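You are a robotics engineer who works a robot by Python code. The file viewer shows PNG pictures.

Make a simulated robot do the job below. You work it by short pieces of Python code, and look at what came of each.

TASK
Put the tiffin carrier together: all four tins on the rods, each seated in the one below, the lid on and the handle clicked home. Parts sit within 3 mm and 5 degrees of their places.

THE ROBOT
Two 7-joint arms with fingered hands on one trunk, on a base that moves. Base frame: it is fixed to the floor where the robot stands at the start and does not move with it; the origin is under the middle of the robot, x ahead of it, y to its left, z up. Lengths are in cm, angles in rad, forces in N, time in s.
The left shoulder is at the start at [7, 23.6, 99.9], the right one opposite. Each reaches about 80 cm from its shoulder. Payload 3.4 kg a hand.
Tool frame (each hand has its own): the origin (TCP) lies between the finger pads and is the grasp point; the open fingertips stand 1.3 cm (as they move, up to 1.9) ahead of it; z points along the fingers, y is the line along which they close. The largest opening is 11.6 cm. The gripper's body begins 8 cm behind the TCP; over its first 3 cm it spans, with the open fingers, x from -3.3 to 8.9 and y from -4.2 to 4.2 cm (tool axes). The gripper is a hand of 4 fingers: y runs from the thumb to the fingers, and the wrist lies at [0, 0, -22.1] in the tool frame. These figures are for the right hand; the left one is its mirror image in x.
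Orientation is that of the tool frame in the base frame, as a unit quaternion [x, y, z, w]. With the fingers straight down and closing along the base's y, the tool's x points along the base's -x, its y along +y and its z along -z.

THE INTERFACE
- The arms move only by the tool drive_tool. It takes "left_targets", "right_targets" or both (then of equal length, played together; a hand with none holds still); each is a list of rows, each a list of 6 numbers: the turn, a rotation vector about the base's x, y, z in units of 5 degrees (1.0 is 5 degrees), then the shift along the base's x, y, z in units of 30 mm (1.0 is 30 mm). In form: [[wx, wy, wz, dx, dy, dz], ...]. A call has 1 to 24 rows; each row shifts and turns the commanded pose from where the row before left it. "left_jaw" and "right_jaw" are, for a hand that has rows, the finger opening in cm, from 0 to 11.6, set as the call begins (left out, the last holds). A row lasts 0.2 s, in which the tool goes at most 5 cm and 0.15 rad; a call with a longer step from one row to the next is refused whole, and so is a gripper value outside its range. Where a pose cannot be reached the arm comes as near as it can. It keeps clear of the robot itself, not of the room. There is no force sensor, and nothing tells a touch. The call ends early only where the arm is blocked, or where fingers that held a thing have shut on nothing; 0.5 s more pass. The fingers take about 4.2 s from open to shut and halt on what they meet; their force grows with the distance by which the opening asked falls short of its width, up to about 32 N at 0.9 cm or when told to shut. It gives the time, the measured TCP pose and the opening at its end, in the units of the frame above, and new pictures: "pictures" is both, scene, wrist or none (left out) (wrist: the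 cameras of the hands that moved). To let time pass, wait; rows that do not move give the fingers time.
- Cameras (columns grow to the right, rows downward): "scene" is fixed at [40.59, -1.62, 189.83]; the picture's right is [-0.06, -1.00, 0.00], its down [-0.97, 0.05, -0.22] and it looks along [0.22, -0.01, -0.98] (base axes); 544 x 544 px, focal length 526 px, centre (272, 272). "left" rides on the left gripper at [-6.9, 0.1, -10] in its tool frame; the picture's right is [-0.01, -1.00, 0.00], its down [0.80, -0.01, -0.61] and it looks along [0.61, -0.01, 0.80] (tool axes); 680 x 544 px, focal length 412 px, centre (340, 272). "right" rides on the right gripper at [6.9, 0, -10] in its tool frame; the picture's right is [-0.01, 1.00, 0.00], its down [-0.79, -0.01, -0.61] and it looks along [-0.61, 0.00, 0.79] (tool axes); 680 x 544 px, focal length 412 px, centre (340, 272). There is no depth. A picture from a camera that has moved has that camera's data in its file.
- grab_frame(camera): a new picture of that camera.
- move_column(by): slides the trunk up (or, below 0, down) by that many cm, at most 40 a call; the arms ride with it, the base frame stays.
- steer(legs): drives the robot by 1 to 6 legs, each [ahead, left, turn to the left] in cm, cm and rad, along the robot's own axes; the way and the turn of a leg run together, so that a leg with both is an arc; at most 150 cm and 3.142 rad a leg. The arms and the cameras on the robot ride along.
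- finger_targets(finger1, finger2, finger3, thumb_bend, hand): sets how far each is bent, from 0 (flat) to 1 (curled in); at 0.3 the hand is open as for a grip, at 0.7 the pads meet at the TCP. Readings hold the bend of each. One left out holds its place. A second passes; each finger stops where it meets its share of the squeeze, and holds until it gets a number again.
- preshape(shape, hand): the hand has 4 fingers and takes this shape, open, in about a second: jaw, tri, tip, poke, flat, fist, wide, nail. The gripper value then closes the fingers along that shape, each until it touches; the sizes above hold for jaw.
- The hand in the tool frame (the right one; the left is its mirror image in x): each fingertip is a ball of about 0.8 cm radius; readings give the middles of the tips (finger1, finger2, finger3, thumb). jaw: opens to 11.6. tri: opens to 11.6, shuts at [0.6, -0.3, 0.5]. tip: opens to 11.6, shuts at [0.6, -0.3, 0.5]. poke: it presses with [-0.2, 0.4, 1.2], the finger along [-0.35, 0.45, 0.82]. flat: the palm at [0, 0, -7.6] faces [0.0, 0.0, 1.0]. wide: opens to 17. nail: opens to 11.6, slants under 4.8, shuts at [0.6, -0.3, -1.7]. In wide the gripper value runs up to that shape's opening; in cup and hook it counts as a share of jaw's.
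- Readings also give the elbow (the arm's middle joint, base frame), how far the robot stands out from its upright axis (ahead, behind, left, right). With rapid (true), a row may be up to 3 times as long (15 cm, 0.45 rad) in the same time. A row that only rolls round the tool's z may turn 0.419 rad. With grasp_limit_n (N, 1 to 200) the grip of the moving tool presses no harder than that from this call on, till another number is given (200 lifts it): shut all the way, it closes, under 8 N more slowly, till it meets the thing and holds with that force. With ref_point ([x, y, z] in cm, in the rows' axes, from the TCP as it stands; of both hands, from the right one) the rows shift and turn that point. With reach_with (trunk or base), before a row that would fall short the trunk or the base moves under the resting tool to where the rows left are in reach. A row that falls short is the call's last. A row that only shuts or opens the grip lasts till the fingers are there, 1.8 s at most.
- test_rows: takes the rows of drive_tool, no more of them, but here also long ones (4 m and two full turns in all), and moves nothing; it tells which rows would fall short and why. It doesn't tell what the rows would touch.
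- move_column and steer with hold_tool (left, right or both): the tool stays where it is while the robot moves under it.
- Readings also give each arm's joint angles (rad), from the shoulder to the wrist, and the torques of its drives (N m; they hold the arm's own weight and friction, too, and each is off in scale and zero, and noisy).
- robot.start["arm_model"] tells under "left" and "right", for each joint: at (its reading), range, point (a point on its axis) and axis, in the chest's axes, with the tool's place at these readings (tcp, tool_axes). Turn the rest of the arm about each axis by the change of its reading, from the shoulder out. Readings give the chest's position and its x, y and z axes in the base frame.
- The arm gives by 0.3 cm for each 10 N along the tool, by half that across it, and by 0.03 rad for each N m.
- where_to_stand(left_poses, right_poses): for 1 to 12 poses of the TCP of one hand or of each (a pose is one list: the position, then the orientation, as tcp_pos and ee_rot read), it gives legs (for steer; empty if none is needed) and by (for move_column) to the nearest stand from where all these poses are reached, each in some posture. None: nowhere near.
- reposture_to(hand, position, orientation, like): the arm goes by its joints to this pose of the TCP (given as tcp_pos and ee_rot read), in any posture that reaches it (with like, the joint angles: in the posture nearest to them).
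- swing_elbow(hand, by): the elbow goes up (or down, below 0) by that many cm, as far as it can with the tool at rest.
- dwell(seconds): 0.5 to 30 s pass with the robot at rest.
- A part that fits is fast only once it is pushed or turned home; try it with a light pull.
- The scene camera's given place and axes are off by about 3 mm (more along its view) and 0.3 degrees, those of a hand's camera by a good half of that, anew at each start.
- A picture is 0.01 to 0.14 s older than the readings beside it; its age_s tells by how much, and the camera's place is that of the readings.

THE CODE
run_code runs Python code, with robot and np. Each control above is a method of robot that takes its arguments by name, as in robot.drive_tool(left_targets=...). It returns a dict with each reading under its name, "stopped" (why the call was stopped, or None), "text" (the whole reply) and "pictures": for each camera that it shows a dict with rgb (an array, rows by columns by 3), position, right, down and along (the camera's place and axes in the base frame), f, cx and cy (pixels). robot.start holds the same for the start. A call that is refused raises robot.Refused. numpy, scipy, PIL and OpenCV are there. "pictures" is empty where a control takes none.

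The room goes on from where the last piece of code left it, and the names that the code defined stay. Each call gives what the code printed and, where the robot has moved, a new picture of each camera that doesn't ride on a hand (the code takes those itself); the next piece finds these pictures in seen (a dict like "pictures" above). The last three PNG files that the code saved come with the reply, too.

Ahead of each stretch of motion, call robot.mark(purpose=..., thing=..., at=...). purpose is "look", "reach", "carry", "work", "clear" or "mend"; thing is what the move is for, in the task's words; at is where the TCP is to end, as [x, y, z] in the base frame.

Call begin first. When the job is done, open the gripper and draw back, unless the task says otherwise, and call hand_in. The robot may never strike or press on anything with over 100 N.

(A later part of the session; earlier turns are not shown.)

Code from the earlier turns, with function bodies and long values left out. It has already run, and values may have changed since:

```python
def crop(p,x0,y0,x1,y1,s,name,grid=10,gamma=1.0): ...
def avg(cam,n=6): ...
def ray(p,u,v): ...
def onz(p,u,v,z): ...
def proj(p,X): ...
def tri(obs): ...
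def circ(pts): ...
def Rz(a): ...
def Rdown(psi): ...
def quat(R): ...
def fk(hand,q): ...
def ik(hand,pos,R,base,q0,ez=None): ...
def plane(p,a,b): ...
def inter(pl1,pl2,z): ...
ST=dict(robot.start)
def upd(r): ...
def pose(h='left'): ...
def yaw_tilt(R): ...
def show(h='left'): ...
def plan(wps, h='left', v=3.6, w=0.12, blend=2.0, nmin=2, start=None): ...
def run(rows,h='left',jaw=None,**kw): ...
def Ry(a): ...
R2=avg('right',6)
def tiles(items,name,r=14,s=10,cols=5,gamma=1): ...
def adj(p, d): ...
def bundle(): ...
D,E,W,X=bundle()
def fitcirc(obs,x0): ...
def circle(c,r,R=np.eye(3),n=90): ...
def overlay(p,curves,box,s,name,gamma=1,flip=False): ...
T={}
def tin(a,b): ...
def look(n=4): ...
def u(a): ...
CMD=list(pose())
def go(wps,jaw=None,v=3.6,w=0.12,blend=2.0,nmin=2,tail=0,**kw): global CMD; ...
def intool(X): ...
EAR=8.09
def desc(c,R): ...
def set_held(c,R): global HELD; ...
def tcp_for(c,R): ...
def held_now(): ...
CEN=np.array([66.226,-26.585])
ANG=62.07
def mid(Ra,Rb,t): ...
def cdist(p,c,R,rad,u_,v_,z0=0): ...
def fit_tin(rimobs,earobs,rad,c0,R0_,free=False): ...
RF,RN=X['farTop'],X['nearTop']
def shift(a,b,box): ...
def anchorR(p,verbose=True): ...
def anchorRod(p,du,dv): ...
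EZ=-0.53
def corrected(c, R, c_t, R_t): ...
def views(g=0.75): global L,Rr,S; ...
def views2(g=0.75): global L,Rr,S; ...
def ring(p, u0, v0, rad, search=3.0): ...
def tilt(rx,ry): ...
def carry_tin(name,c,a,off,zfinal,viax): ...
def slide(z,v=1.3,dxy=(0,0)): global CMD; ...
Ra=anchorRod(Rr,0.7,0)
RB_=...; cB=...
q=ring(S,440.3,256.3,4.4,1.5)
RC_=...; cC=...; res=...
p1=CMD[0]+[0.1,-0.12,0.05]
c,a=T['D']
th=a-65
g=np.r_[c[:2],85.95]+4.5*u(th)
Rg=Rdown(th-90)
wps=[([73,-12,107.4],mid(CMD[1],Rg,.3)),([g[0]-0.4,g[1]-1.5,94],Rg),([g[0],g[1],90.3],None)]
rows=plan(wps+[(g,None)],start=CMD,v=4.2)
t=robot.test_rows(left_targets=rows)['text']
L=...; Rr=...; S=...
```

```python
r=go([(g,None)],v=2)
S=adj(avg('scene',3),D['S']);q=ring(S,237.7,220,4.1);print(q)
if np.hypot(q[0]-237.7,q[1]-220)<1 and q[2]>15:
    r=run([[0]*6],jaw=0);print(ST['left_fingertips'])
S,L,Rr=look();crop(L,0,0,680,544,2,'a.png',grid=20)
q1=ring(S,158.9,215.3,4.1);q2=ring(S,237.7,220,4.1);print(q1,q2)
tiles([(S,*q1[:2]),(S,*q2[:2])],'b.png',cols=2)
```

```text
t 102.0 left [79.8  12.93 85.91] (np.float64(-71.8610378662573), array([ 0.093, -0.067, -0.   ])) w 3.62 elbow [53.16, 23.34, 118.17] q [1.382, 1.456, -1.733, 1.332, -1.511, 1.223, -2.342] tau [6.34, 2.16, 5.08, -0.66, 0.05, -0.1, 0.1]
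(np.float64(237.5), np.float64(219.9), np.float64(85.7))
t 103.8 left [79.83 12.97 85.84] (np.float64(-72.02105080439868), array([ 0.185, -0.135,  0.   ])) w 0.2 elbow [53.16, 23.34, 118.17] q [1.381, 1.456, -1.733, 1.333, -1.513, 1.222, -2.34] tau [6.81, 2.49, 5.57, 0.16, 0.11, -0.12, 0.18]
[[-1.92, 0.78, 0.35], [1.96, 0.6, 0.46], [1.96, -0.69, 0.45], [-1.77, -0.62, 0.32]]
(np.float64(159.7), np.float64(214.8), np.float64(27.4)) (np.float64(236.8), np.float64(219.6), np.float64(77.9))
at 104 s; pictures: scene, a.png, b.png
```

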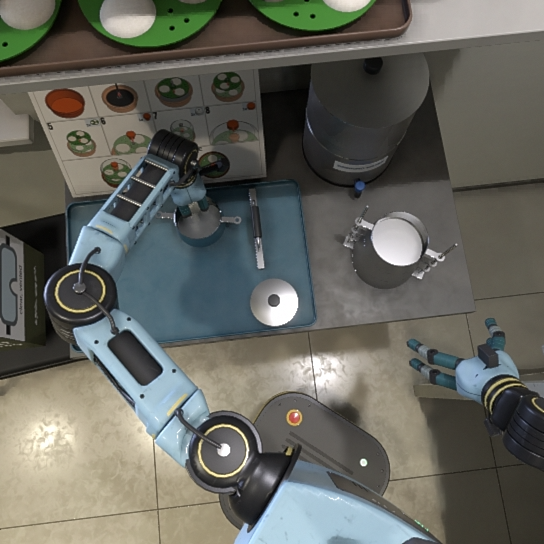

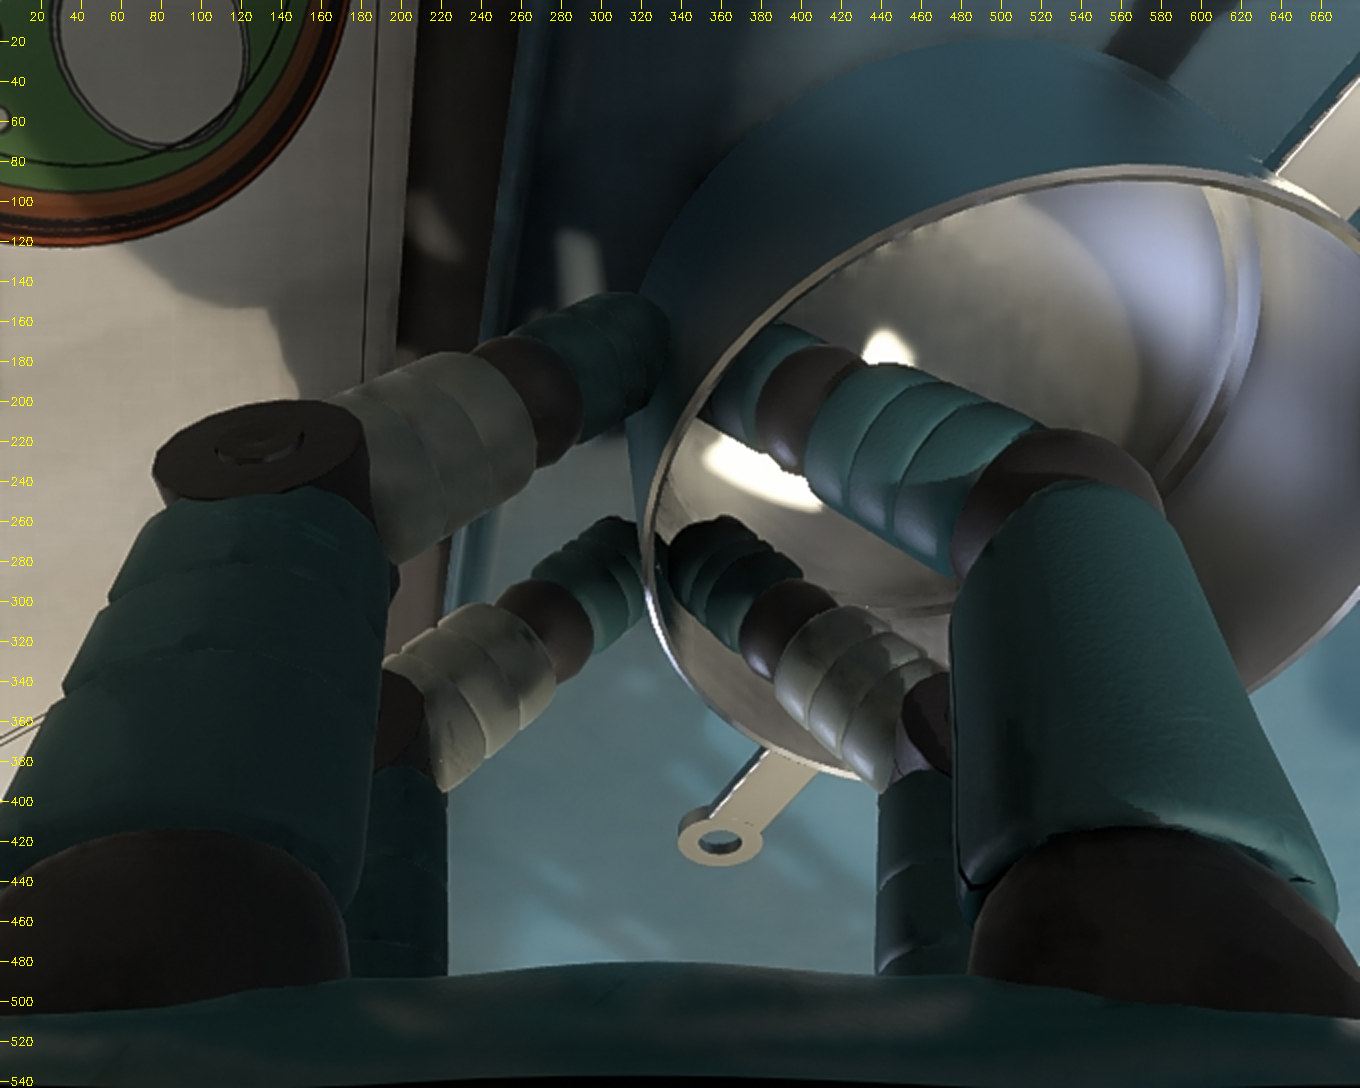

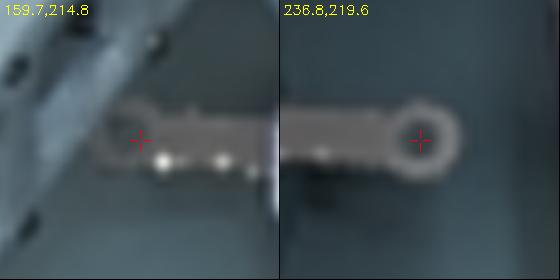

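```python
robot.mark(purpose='carry',thing='smallest tin',at=[70.7,-27.2,99.4])
r=go([(CMD[0]+[-0.3,0,4.5],None)],v=1.8);print(ST['left_fingertips'])
S,L,Rr=look();crop(L,0,0,680,544,2,'a.png',grid=20);crop(S,140,170,270,260,10,'b.png')
```

```text
t 105.3 left [79.65 12.94 90.47] (np.float64(-72.02105080439868), array([ 0.211, -0.295,  0.   ])) w 0.2 elbow [51.66, 25.07, 119.34] q [1.447, 1.515, -1.66, 1.408, -1.548, 1.354, -2.318] tau [6.66, 1.52, 5.69, -0.53, 0.14, 0.12, 0.06]
[[-1.92, 0.78, 0.35], [1.96, 0.6, 0.46], [1.96, -0.69, 0.45], [-1.77, -0.62, 0.32]]
at 105 s; pictures: scene, a.png, b.png
```

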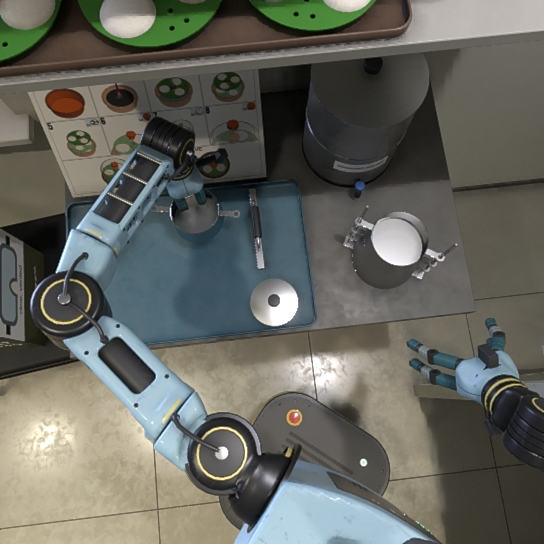

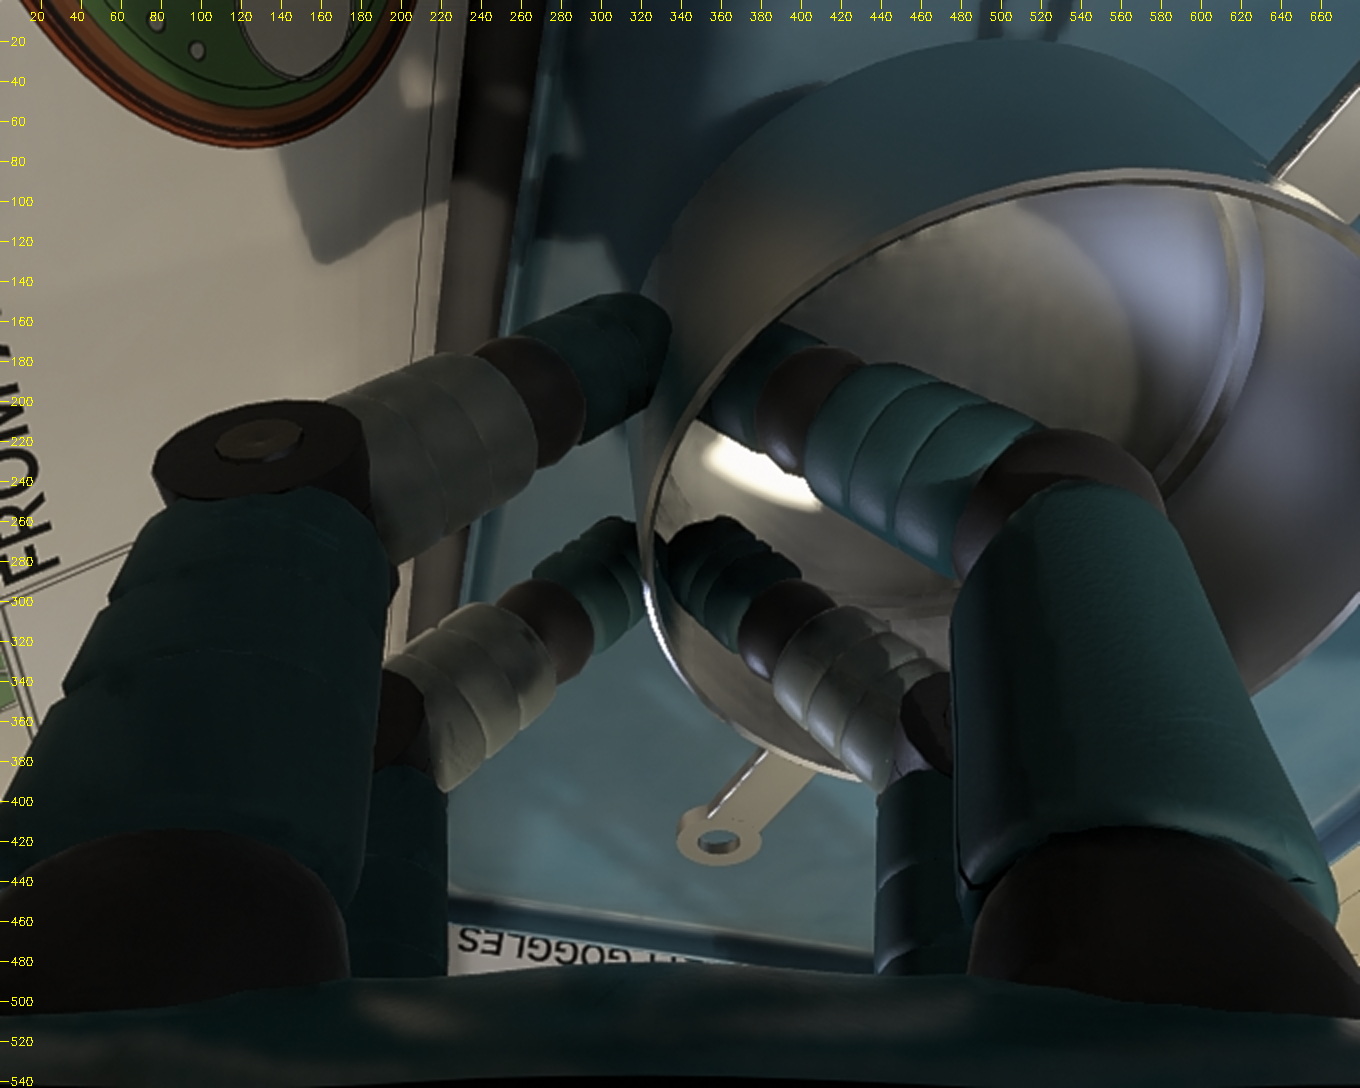

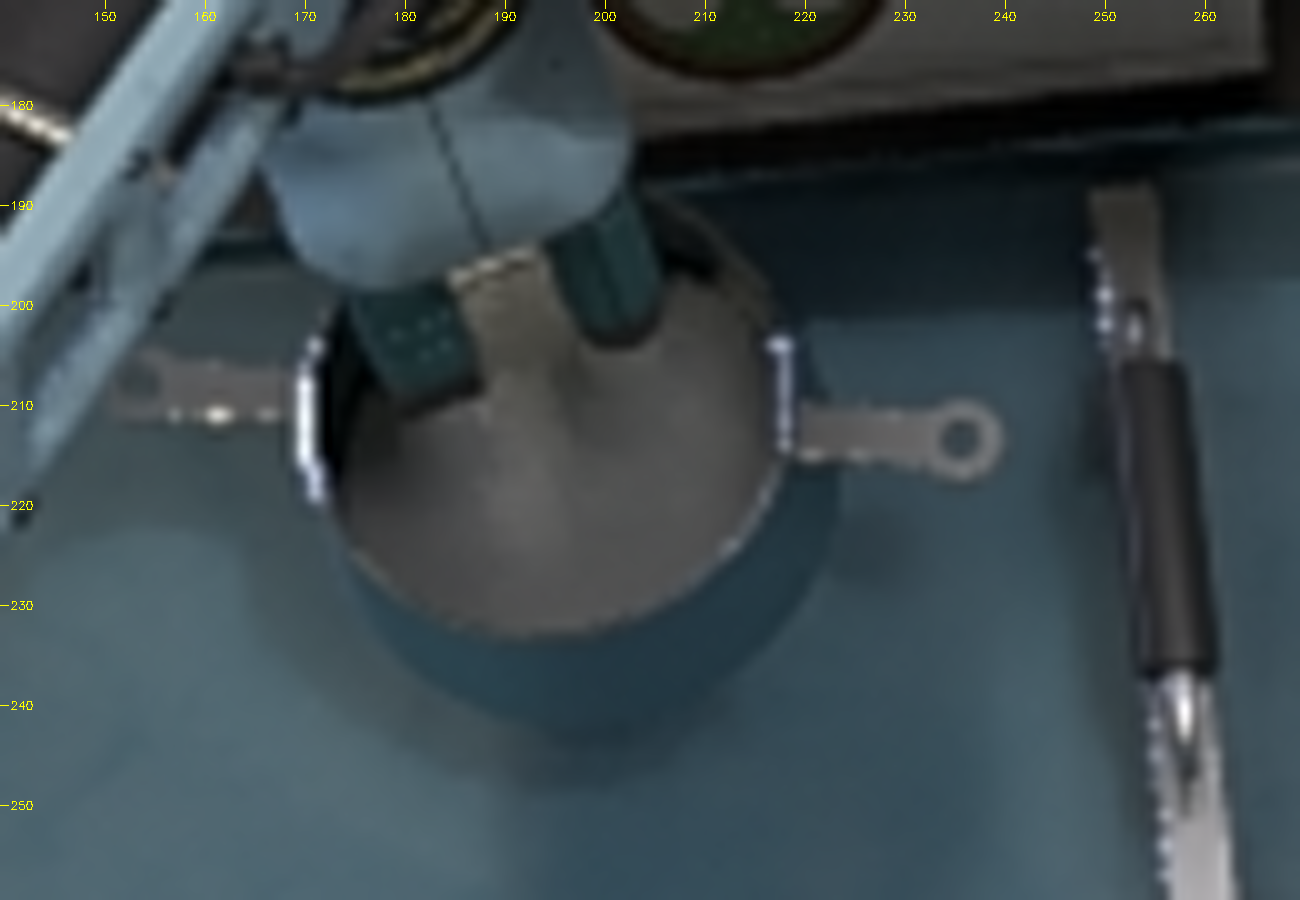

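```python
c,a=tin(onz(S,153.3,208,91.5),onz(S,235.7,213.4,91.55));p,Rt=pose();print(c,a,Rt.T@(c-p))
psi1=ANG-(a-yaw_tilt(Rt)[0]);R1_=tilt(1.1,-0.3)@Rdown(psi1)
p1=np.r_[CEN,105.4]+4.42*u(psi1+90)+[0.05,-0.4,0]
wps=[(CMD[0]+[-0.5,-1,7],mid(CMD[1],R1_,0.1)),([72.5,-8,110.3],mid(CMD[1],R1_,0.7)),([p1[0],p1[1],110.3],R1_),(p1,None)]
rows=plan(wps,start=CMD,v=3.9,blend=1.5);print(len(rows),p1,psi1);t=robot.test_rows(left_targets=rows[:24])['text'];print(t)
if 'fall short' not in t:
    go(wps,v=3.9,blend=1.5)
S,L,Rr=look(8);crop(L,0,0,680,544,2,'a.png',grid=20);crop(Rr,220,260,460,420,7,'b.png');crop(S,350,180,480,280,10,'c.png',gamma=.75)
```

```text
[75.409 11.633 91.525] 82.74496766171795 [ 0.068 -4.431 -1.082]
16 [ 70.691 -27.193 105.4  ] -92.69601846611664
every row is in reach
left fingertips at the last pose, as now bent (base frame): [[71.3, -29.1, 105.0], [71.5, -25.3, 105.1], [70.1, -25.2, 105.1], [70.0, -28.9, 105.1]]
t 109.5 left [ 70.54 -27.26 105.54] (np.float64(-92.75485317496045), array([ 0.968, -0.185, -0.   ])) w 0.21 elbow [59.51, 0.65, 123.75] q [1.721, 0.559, -1.552, 1.237, -1.492, 1.717, -1.888] tau [13.39, 0.11, 5.59, -0.01, 0.09, 0.01, 0.06]
at 110 s; pictures: scene, a.png, b.png, c.png
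```

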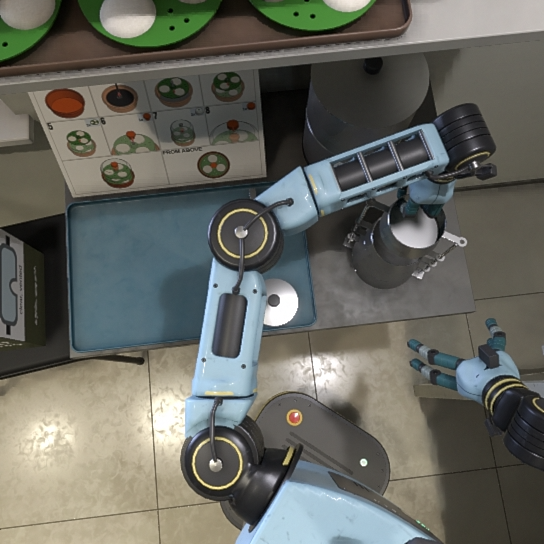

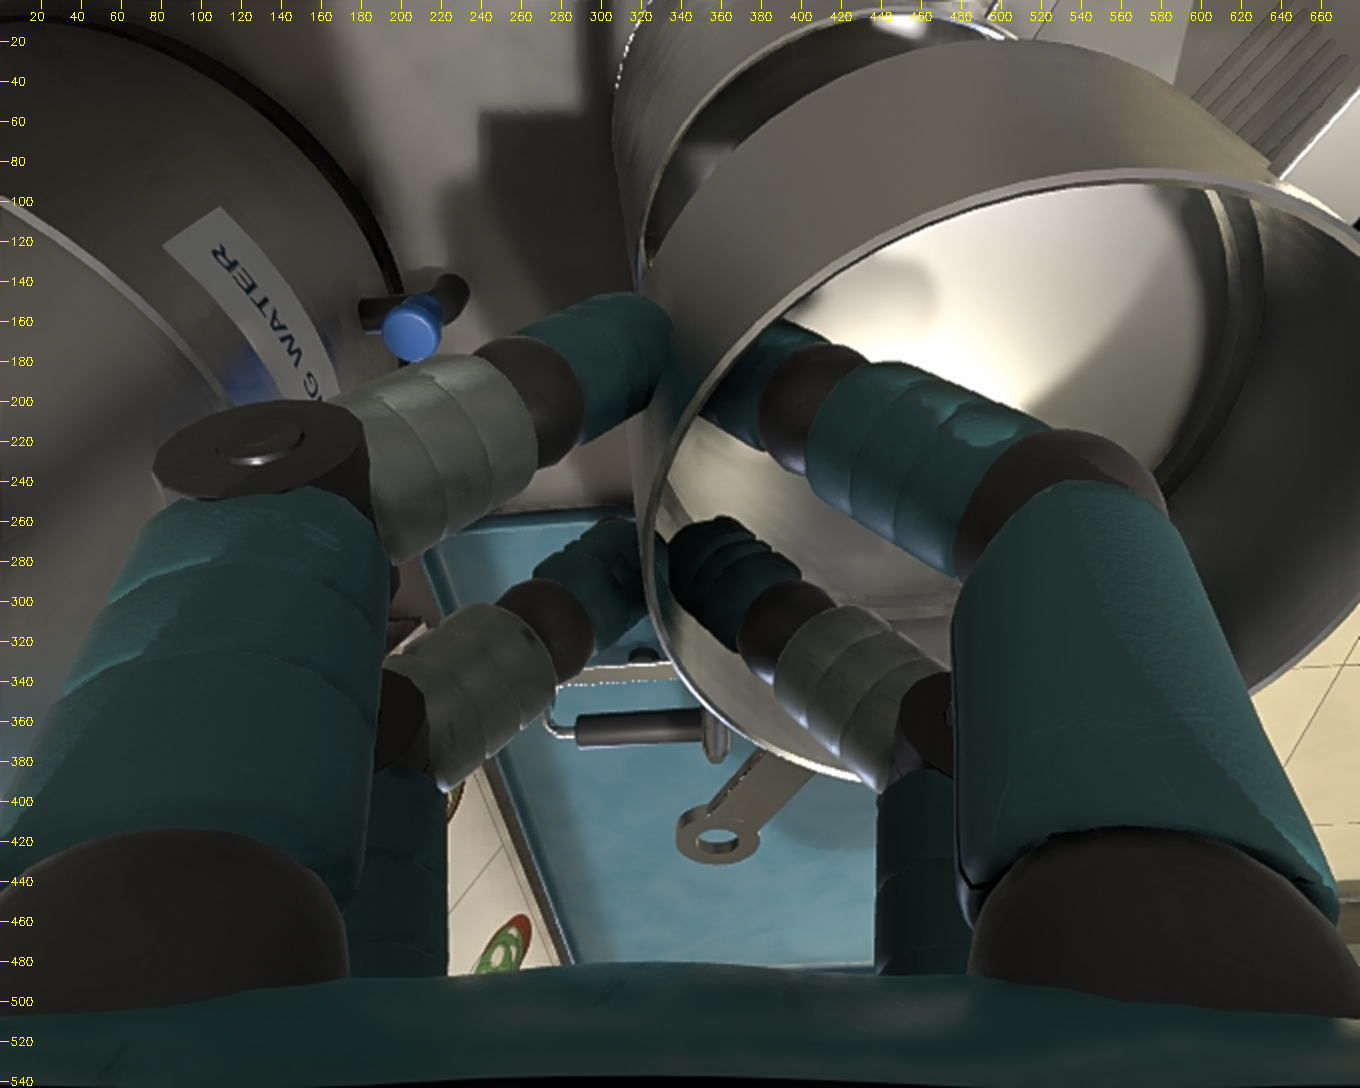

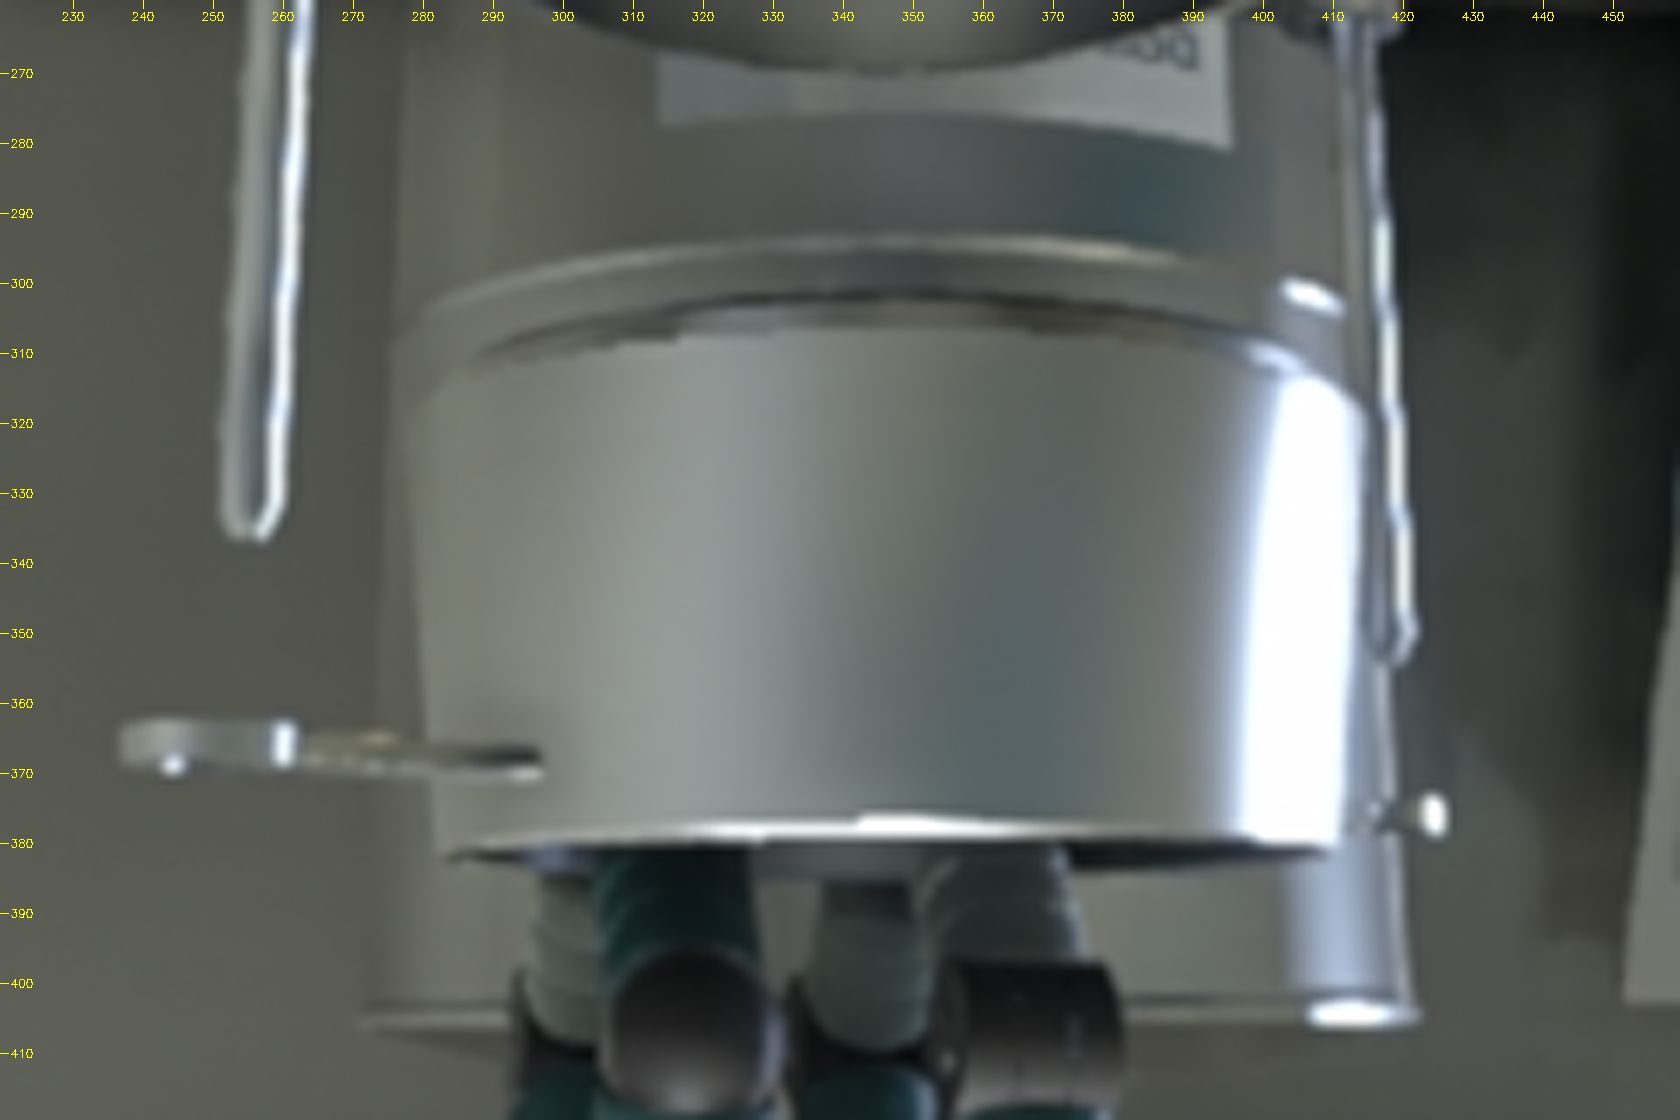

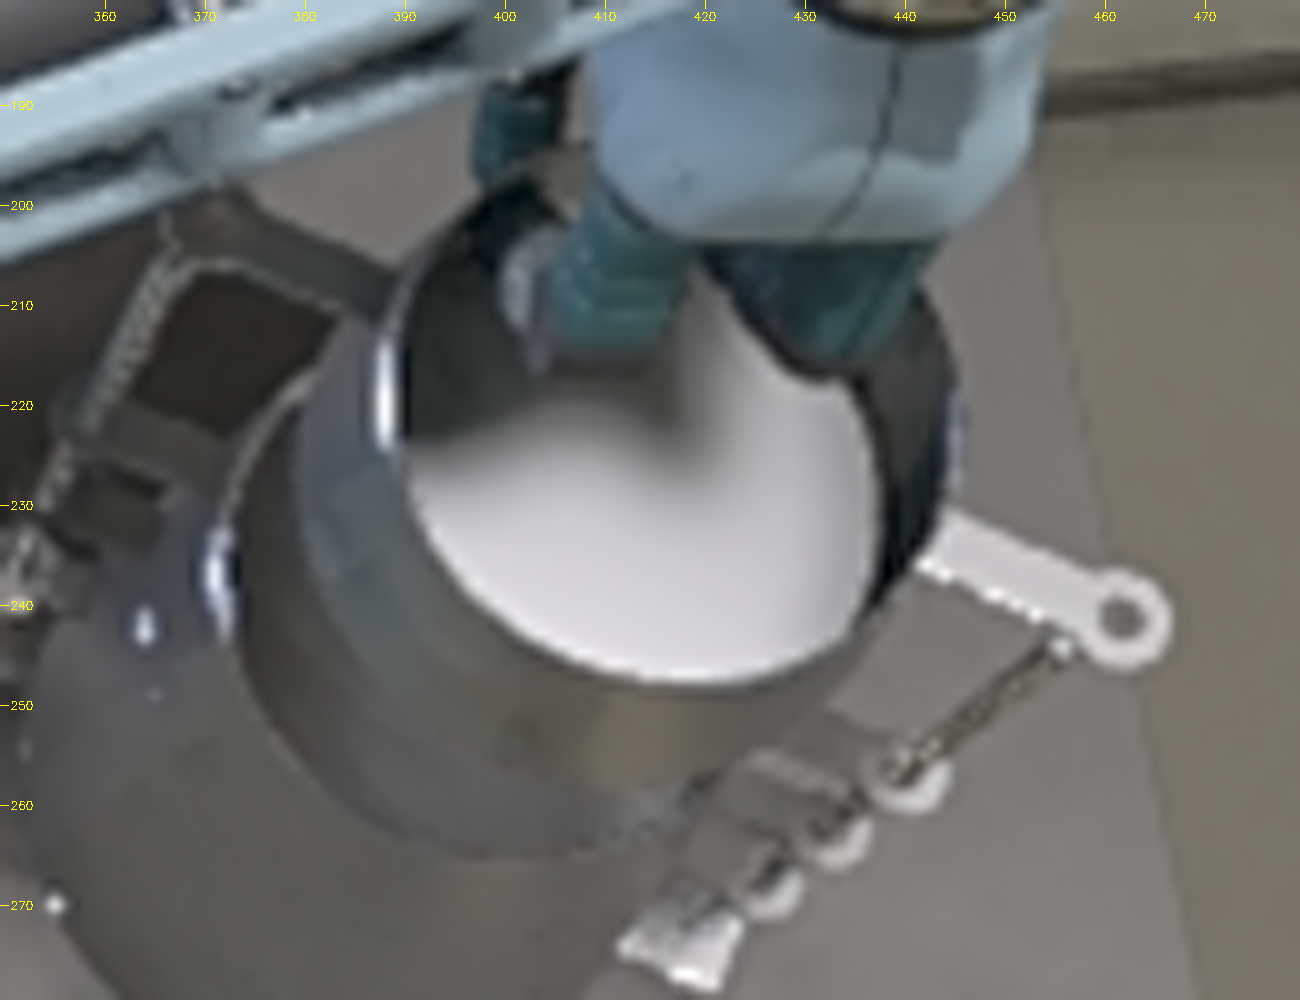

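```python
du,e_=shift(R2,Rr,(245,310,262,345));Ra=anchorRod(Rr,*du)
rimR=[(Ra,*q) for q in [(281.5,382),(411.2,380.5),(350,375.9),(340,385.4),(385,383.8)]]
rimS=[(S,445.8,221),(S,387.1,219),(S,419,248.5)]
eo=[(S,-1,461.7,241.3),(Ra,-1,249.5,368.5),(Ra,1,417.3,378.2),(S,1,370.6,201.3)]
La=dict(L);La['position']=L['position']+[0,0,-0.2];La['position']=La['position']-(onz(La,358.3,377.3,104.5)-RF)
rimL=[(La,*q) for q in [(320.7,275),(346,195),(400,136.5),(480,96),(560,83),(630,87),(350,351.5),(400,383.5),(430,391),(630,343),(678,301)]]
c,R,res=fit_tin(rimL+rimR+rimS,eo+[(La,1,358.6,419.8)],4.8,np.r_[CEN,107.1],Rz(62),free=True);print(desc(c,R),res.round(1),c+R@[EAR,0,EZ]-RF,c+R@[-EAR,0,EZ]-RN)
p1,R1_=corrected(c,R,[CEN[0],CEN[1]-0.03,105.8],Rz(ANG));print(p1-CMD[0],yaw_tilt(R1_))
if np.abs(res).max()<4 and np.linalg.norm((p1-CMD[0])[:2])<0.5:
    r=go([(p1,R1_)],v=0.8,nmin=4)
views()
```

```text
rad,ez 4.791271264390287 -0.5573853622824549
(array([ 66.192, -26.793, 107.147]), np.float64(61.48), array([-0.61 , -1.138, -0.   ])) [-0.3  0.2  0.2 -1.5 -3.8 -3.8  0.8  1.8  1.7  0.4 -0.7  2.1 -0.   0.3 -1.5 -0.9  0.3  0.1  0.2 -1.2 -0.4  1.5  0.2  0.3  0.3 -0.9 -0.1  0.1 -0.3
 -0.1 -0.2 -0.1 -0.  -0.1] [ 0.05  -0.251  2.116] [-0.097 -0.176  2.119]
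[ 0.005  0.24  -1.438] (np.float64(-92.12045685130329), array([ 1.701,  0.855, -0.   ]))
t 110.8 left [ 70.82 -26.97 104.  ] (np.float64(-92.26884326195402), array([ 1.474,  0.781, -0.   ])) w 0.21 elbow [59.55, 1.22, 122.65] q [1.693, 0.562, -1.56, 1.234, -1.494, 1.703, -1.89] tau [12.7, 0.05, 5.87, -0.32, 0.11, -0.07, 0.15]
at 111 s; pictures: scene, a.png, b.png, c.png
```

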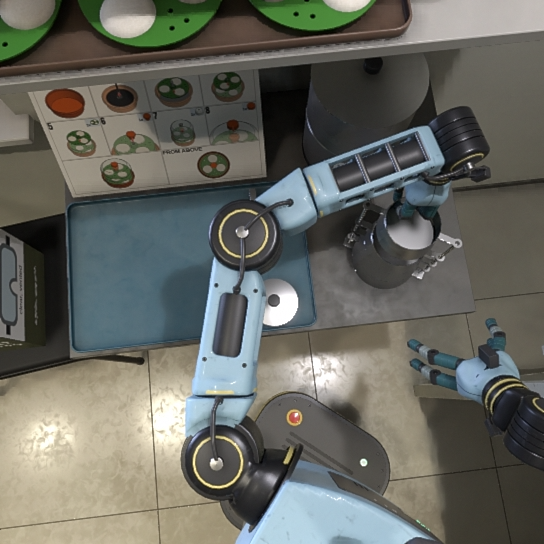

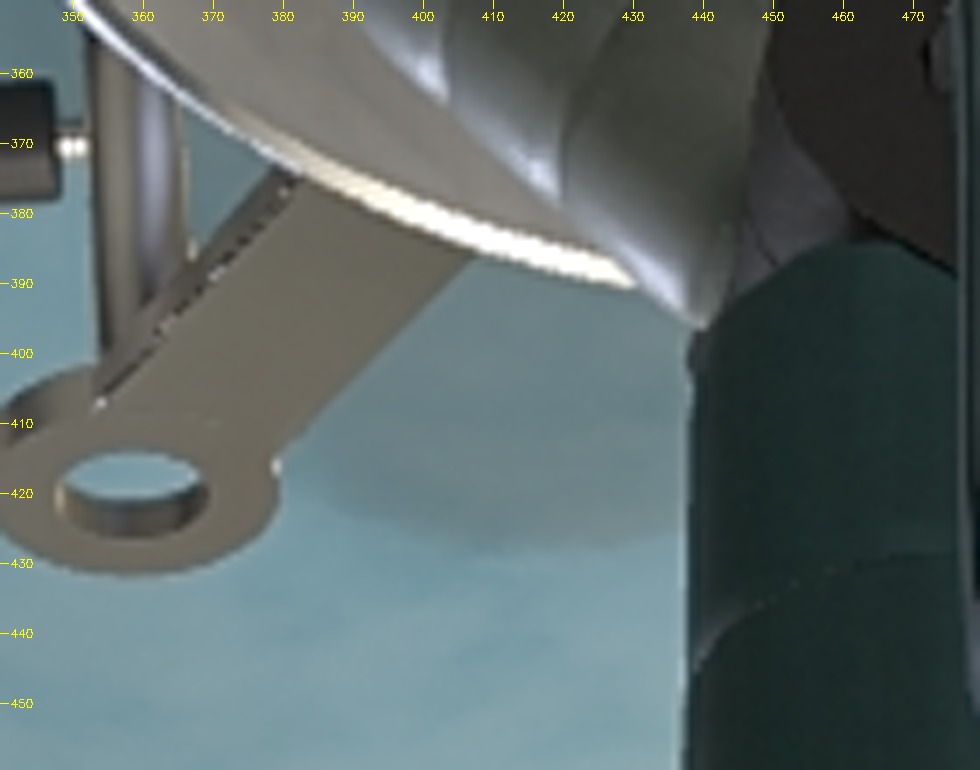

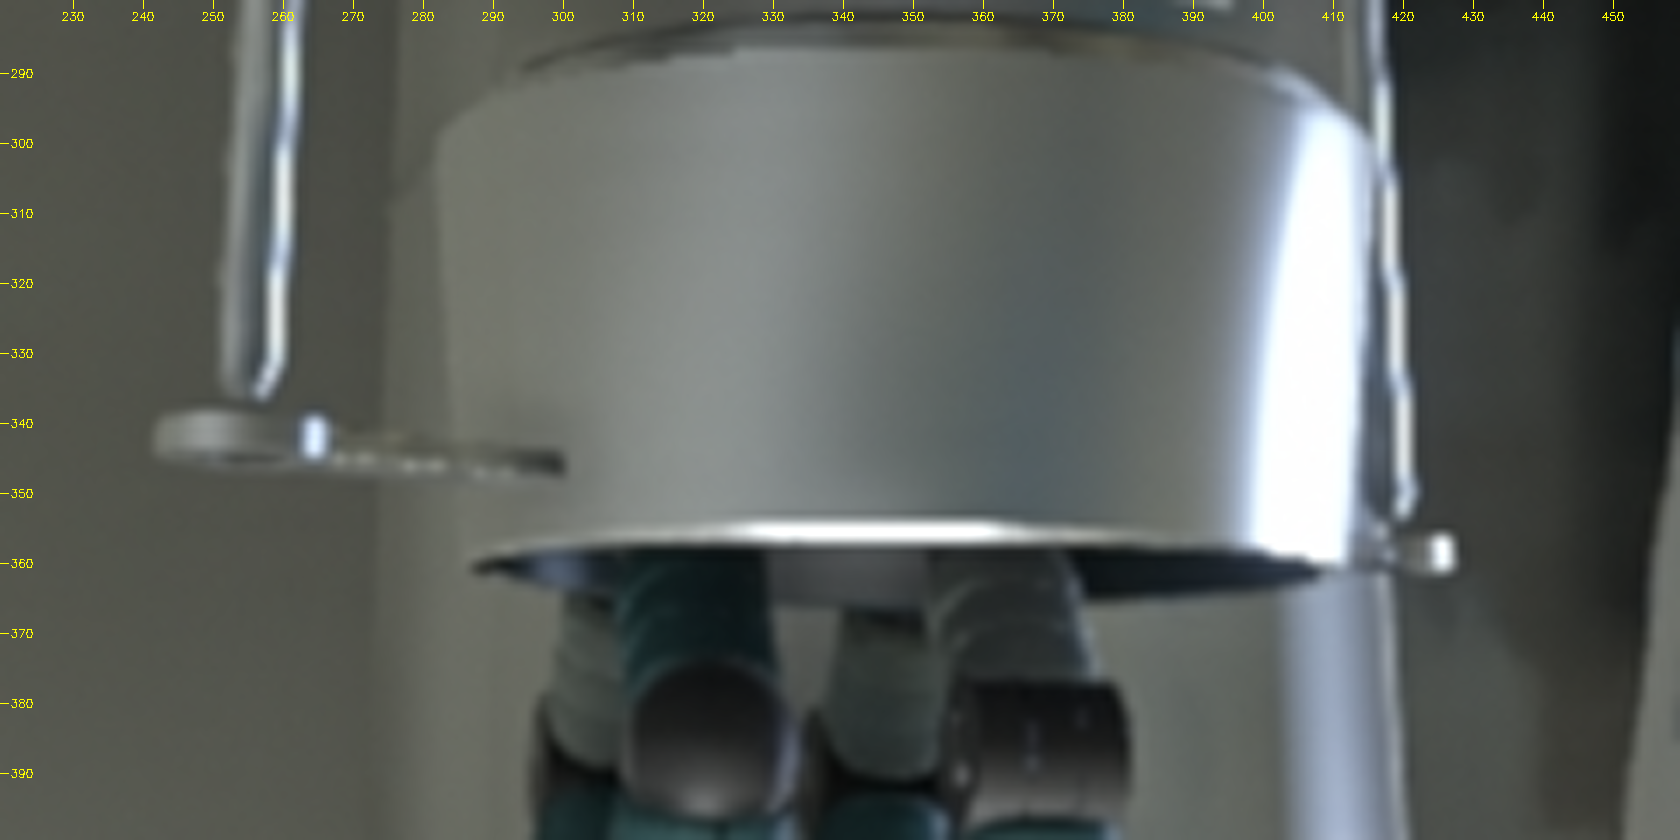

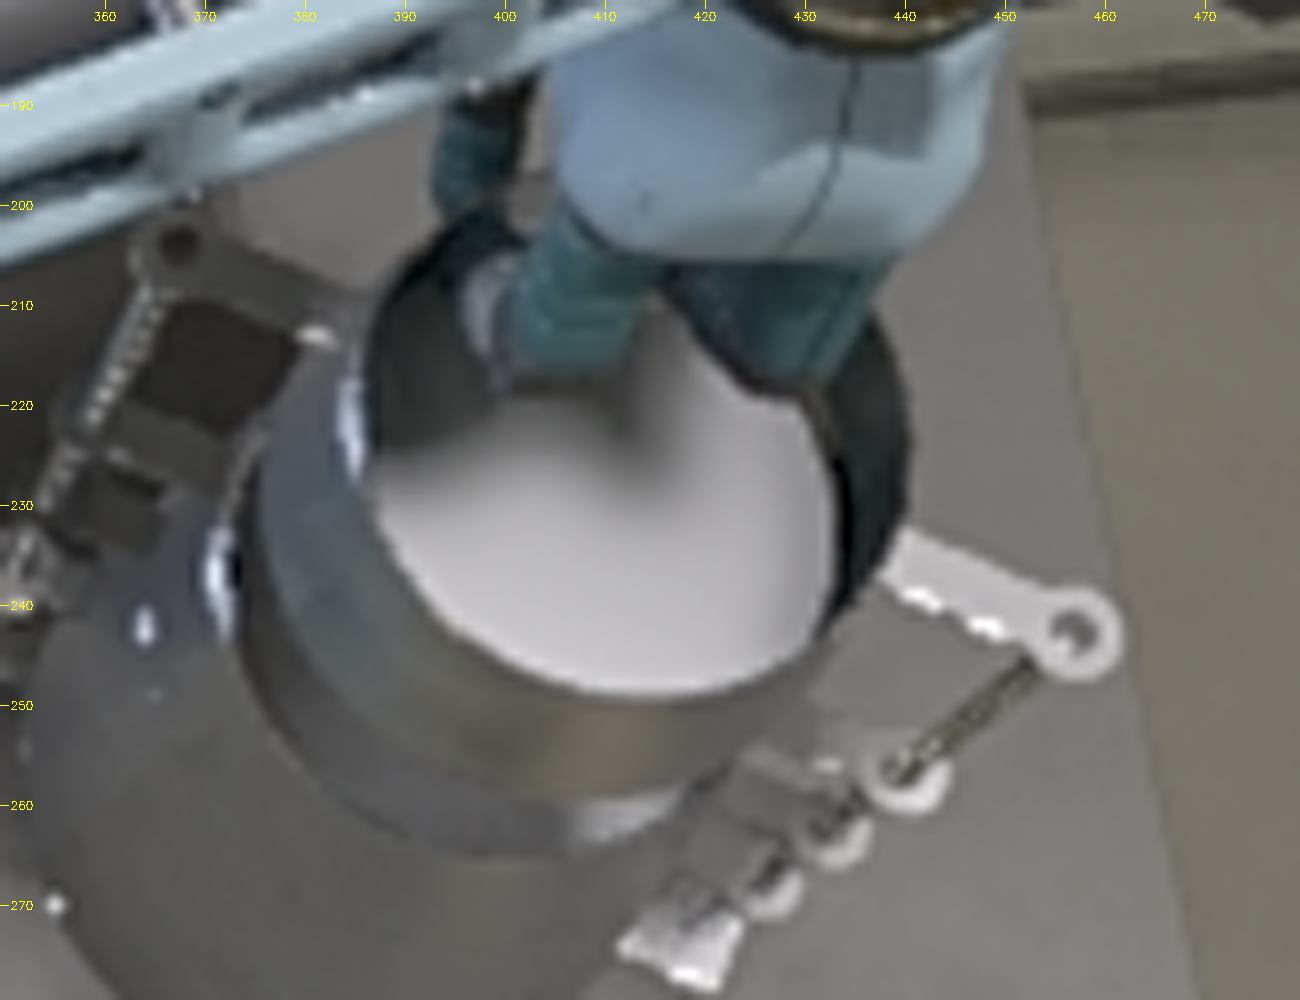

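```python
p1=CMD[0]+[-0.1,0.0,0]
r=go([(p1+[0,0,-0.06],Rz(0.3)@CMD[1]),(p1+[0,0,-2.6],None)],v=0.45,blend=0.05)
S,L,Rr=look(6);crop(L,280,0,680,490,2.5,'a.png',grid=20,gamma=.8);crop(Rr,230,200,450,370,7,'b.png');crop(S,350,180,480,280,10,'c.png',gamma=.75)
```

```text
t 113.0 left [ 70.6  -26.9  101.55] (np.float64(-91.78275170075148), array([1.713, 0.703, 0.   ])) w 0.21 elbow [59.81, 1.39, 121.91] q [1.651, 0.576, -1.574, 1.26, -1.515, 1.658, -1.871] tau [13.24, 0.12, 5.59, 0.41, 0.12, 0.0, 0.05]
at 113 s; pictures: scene, a.png, b.png, c.png
```

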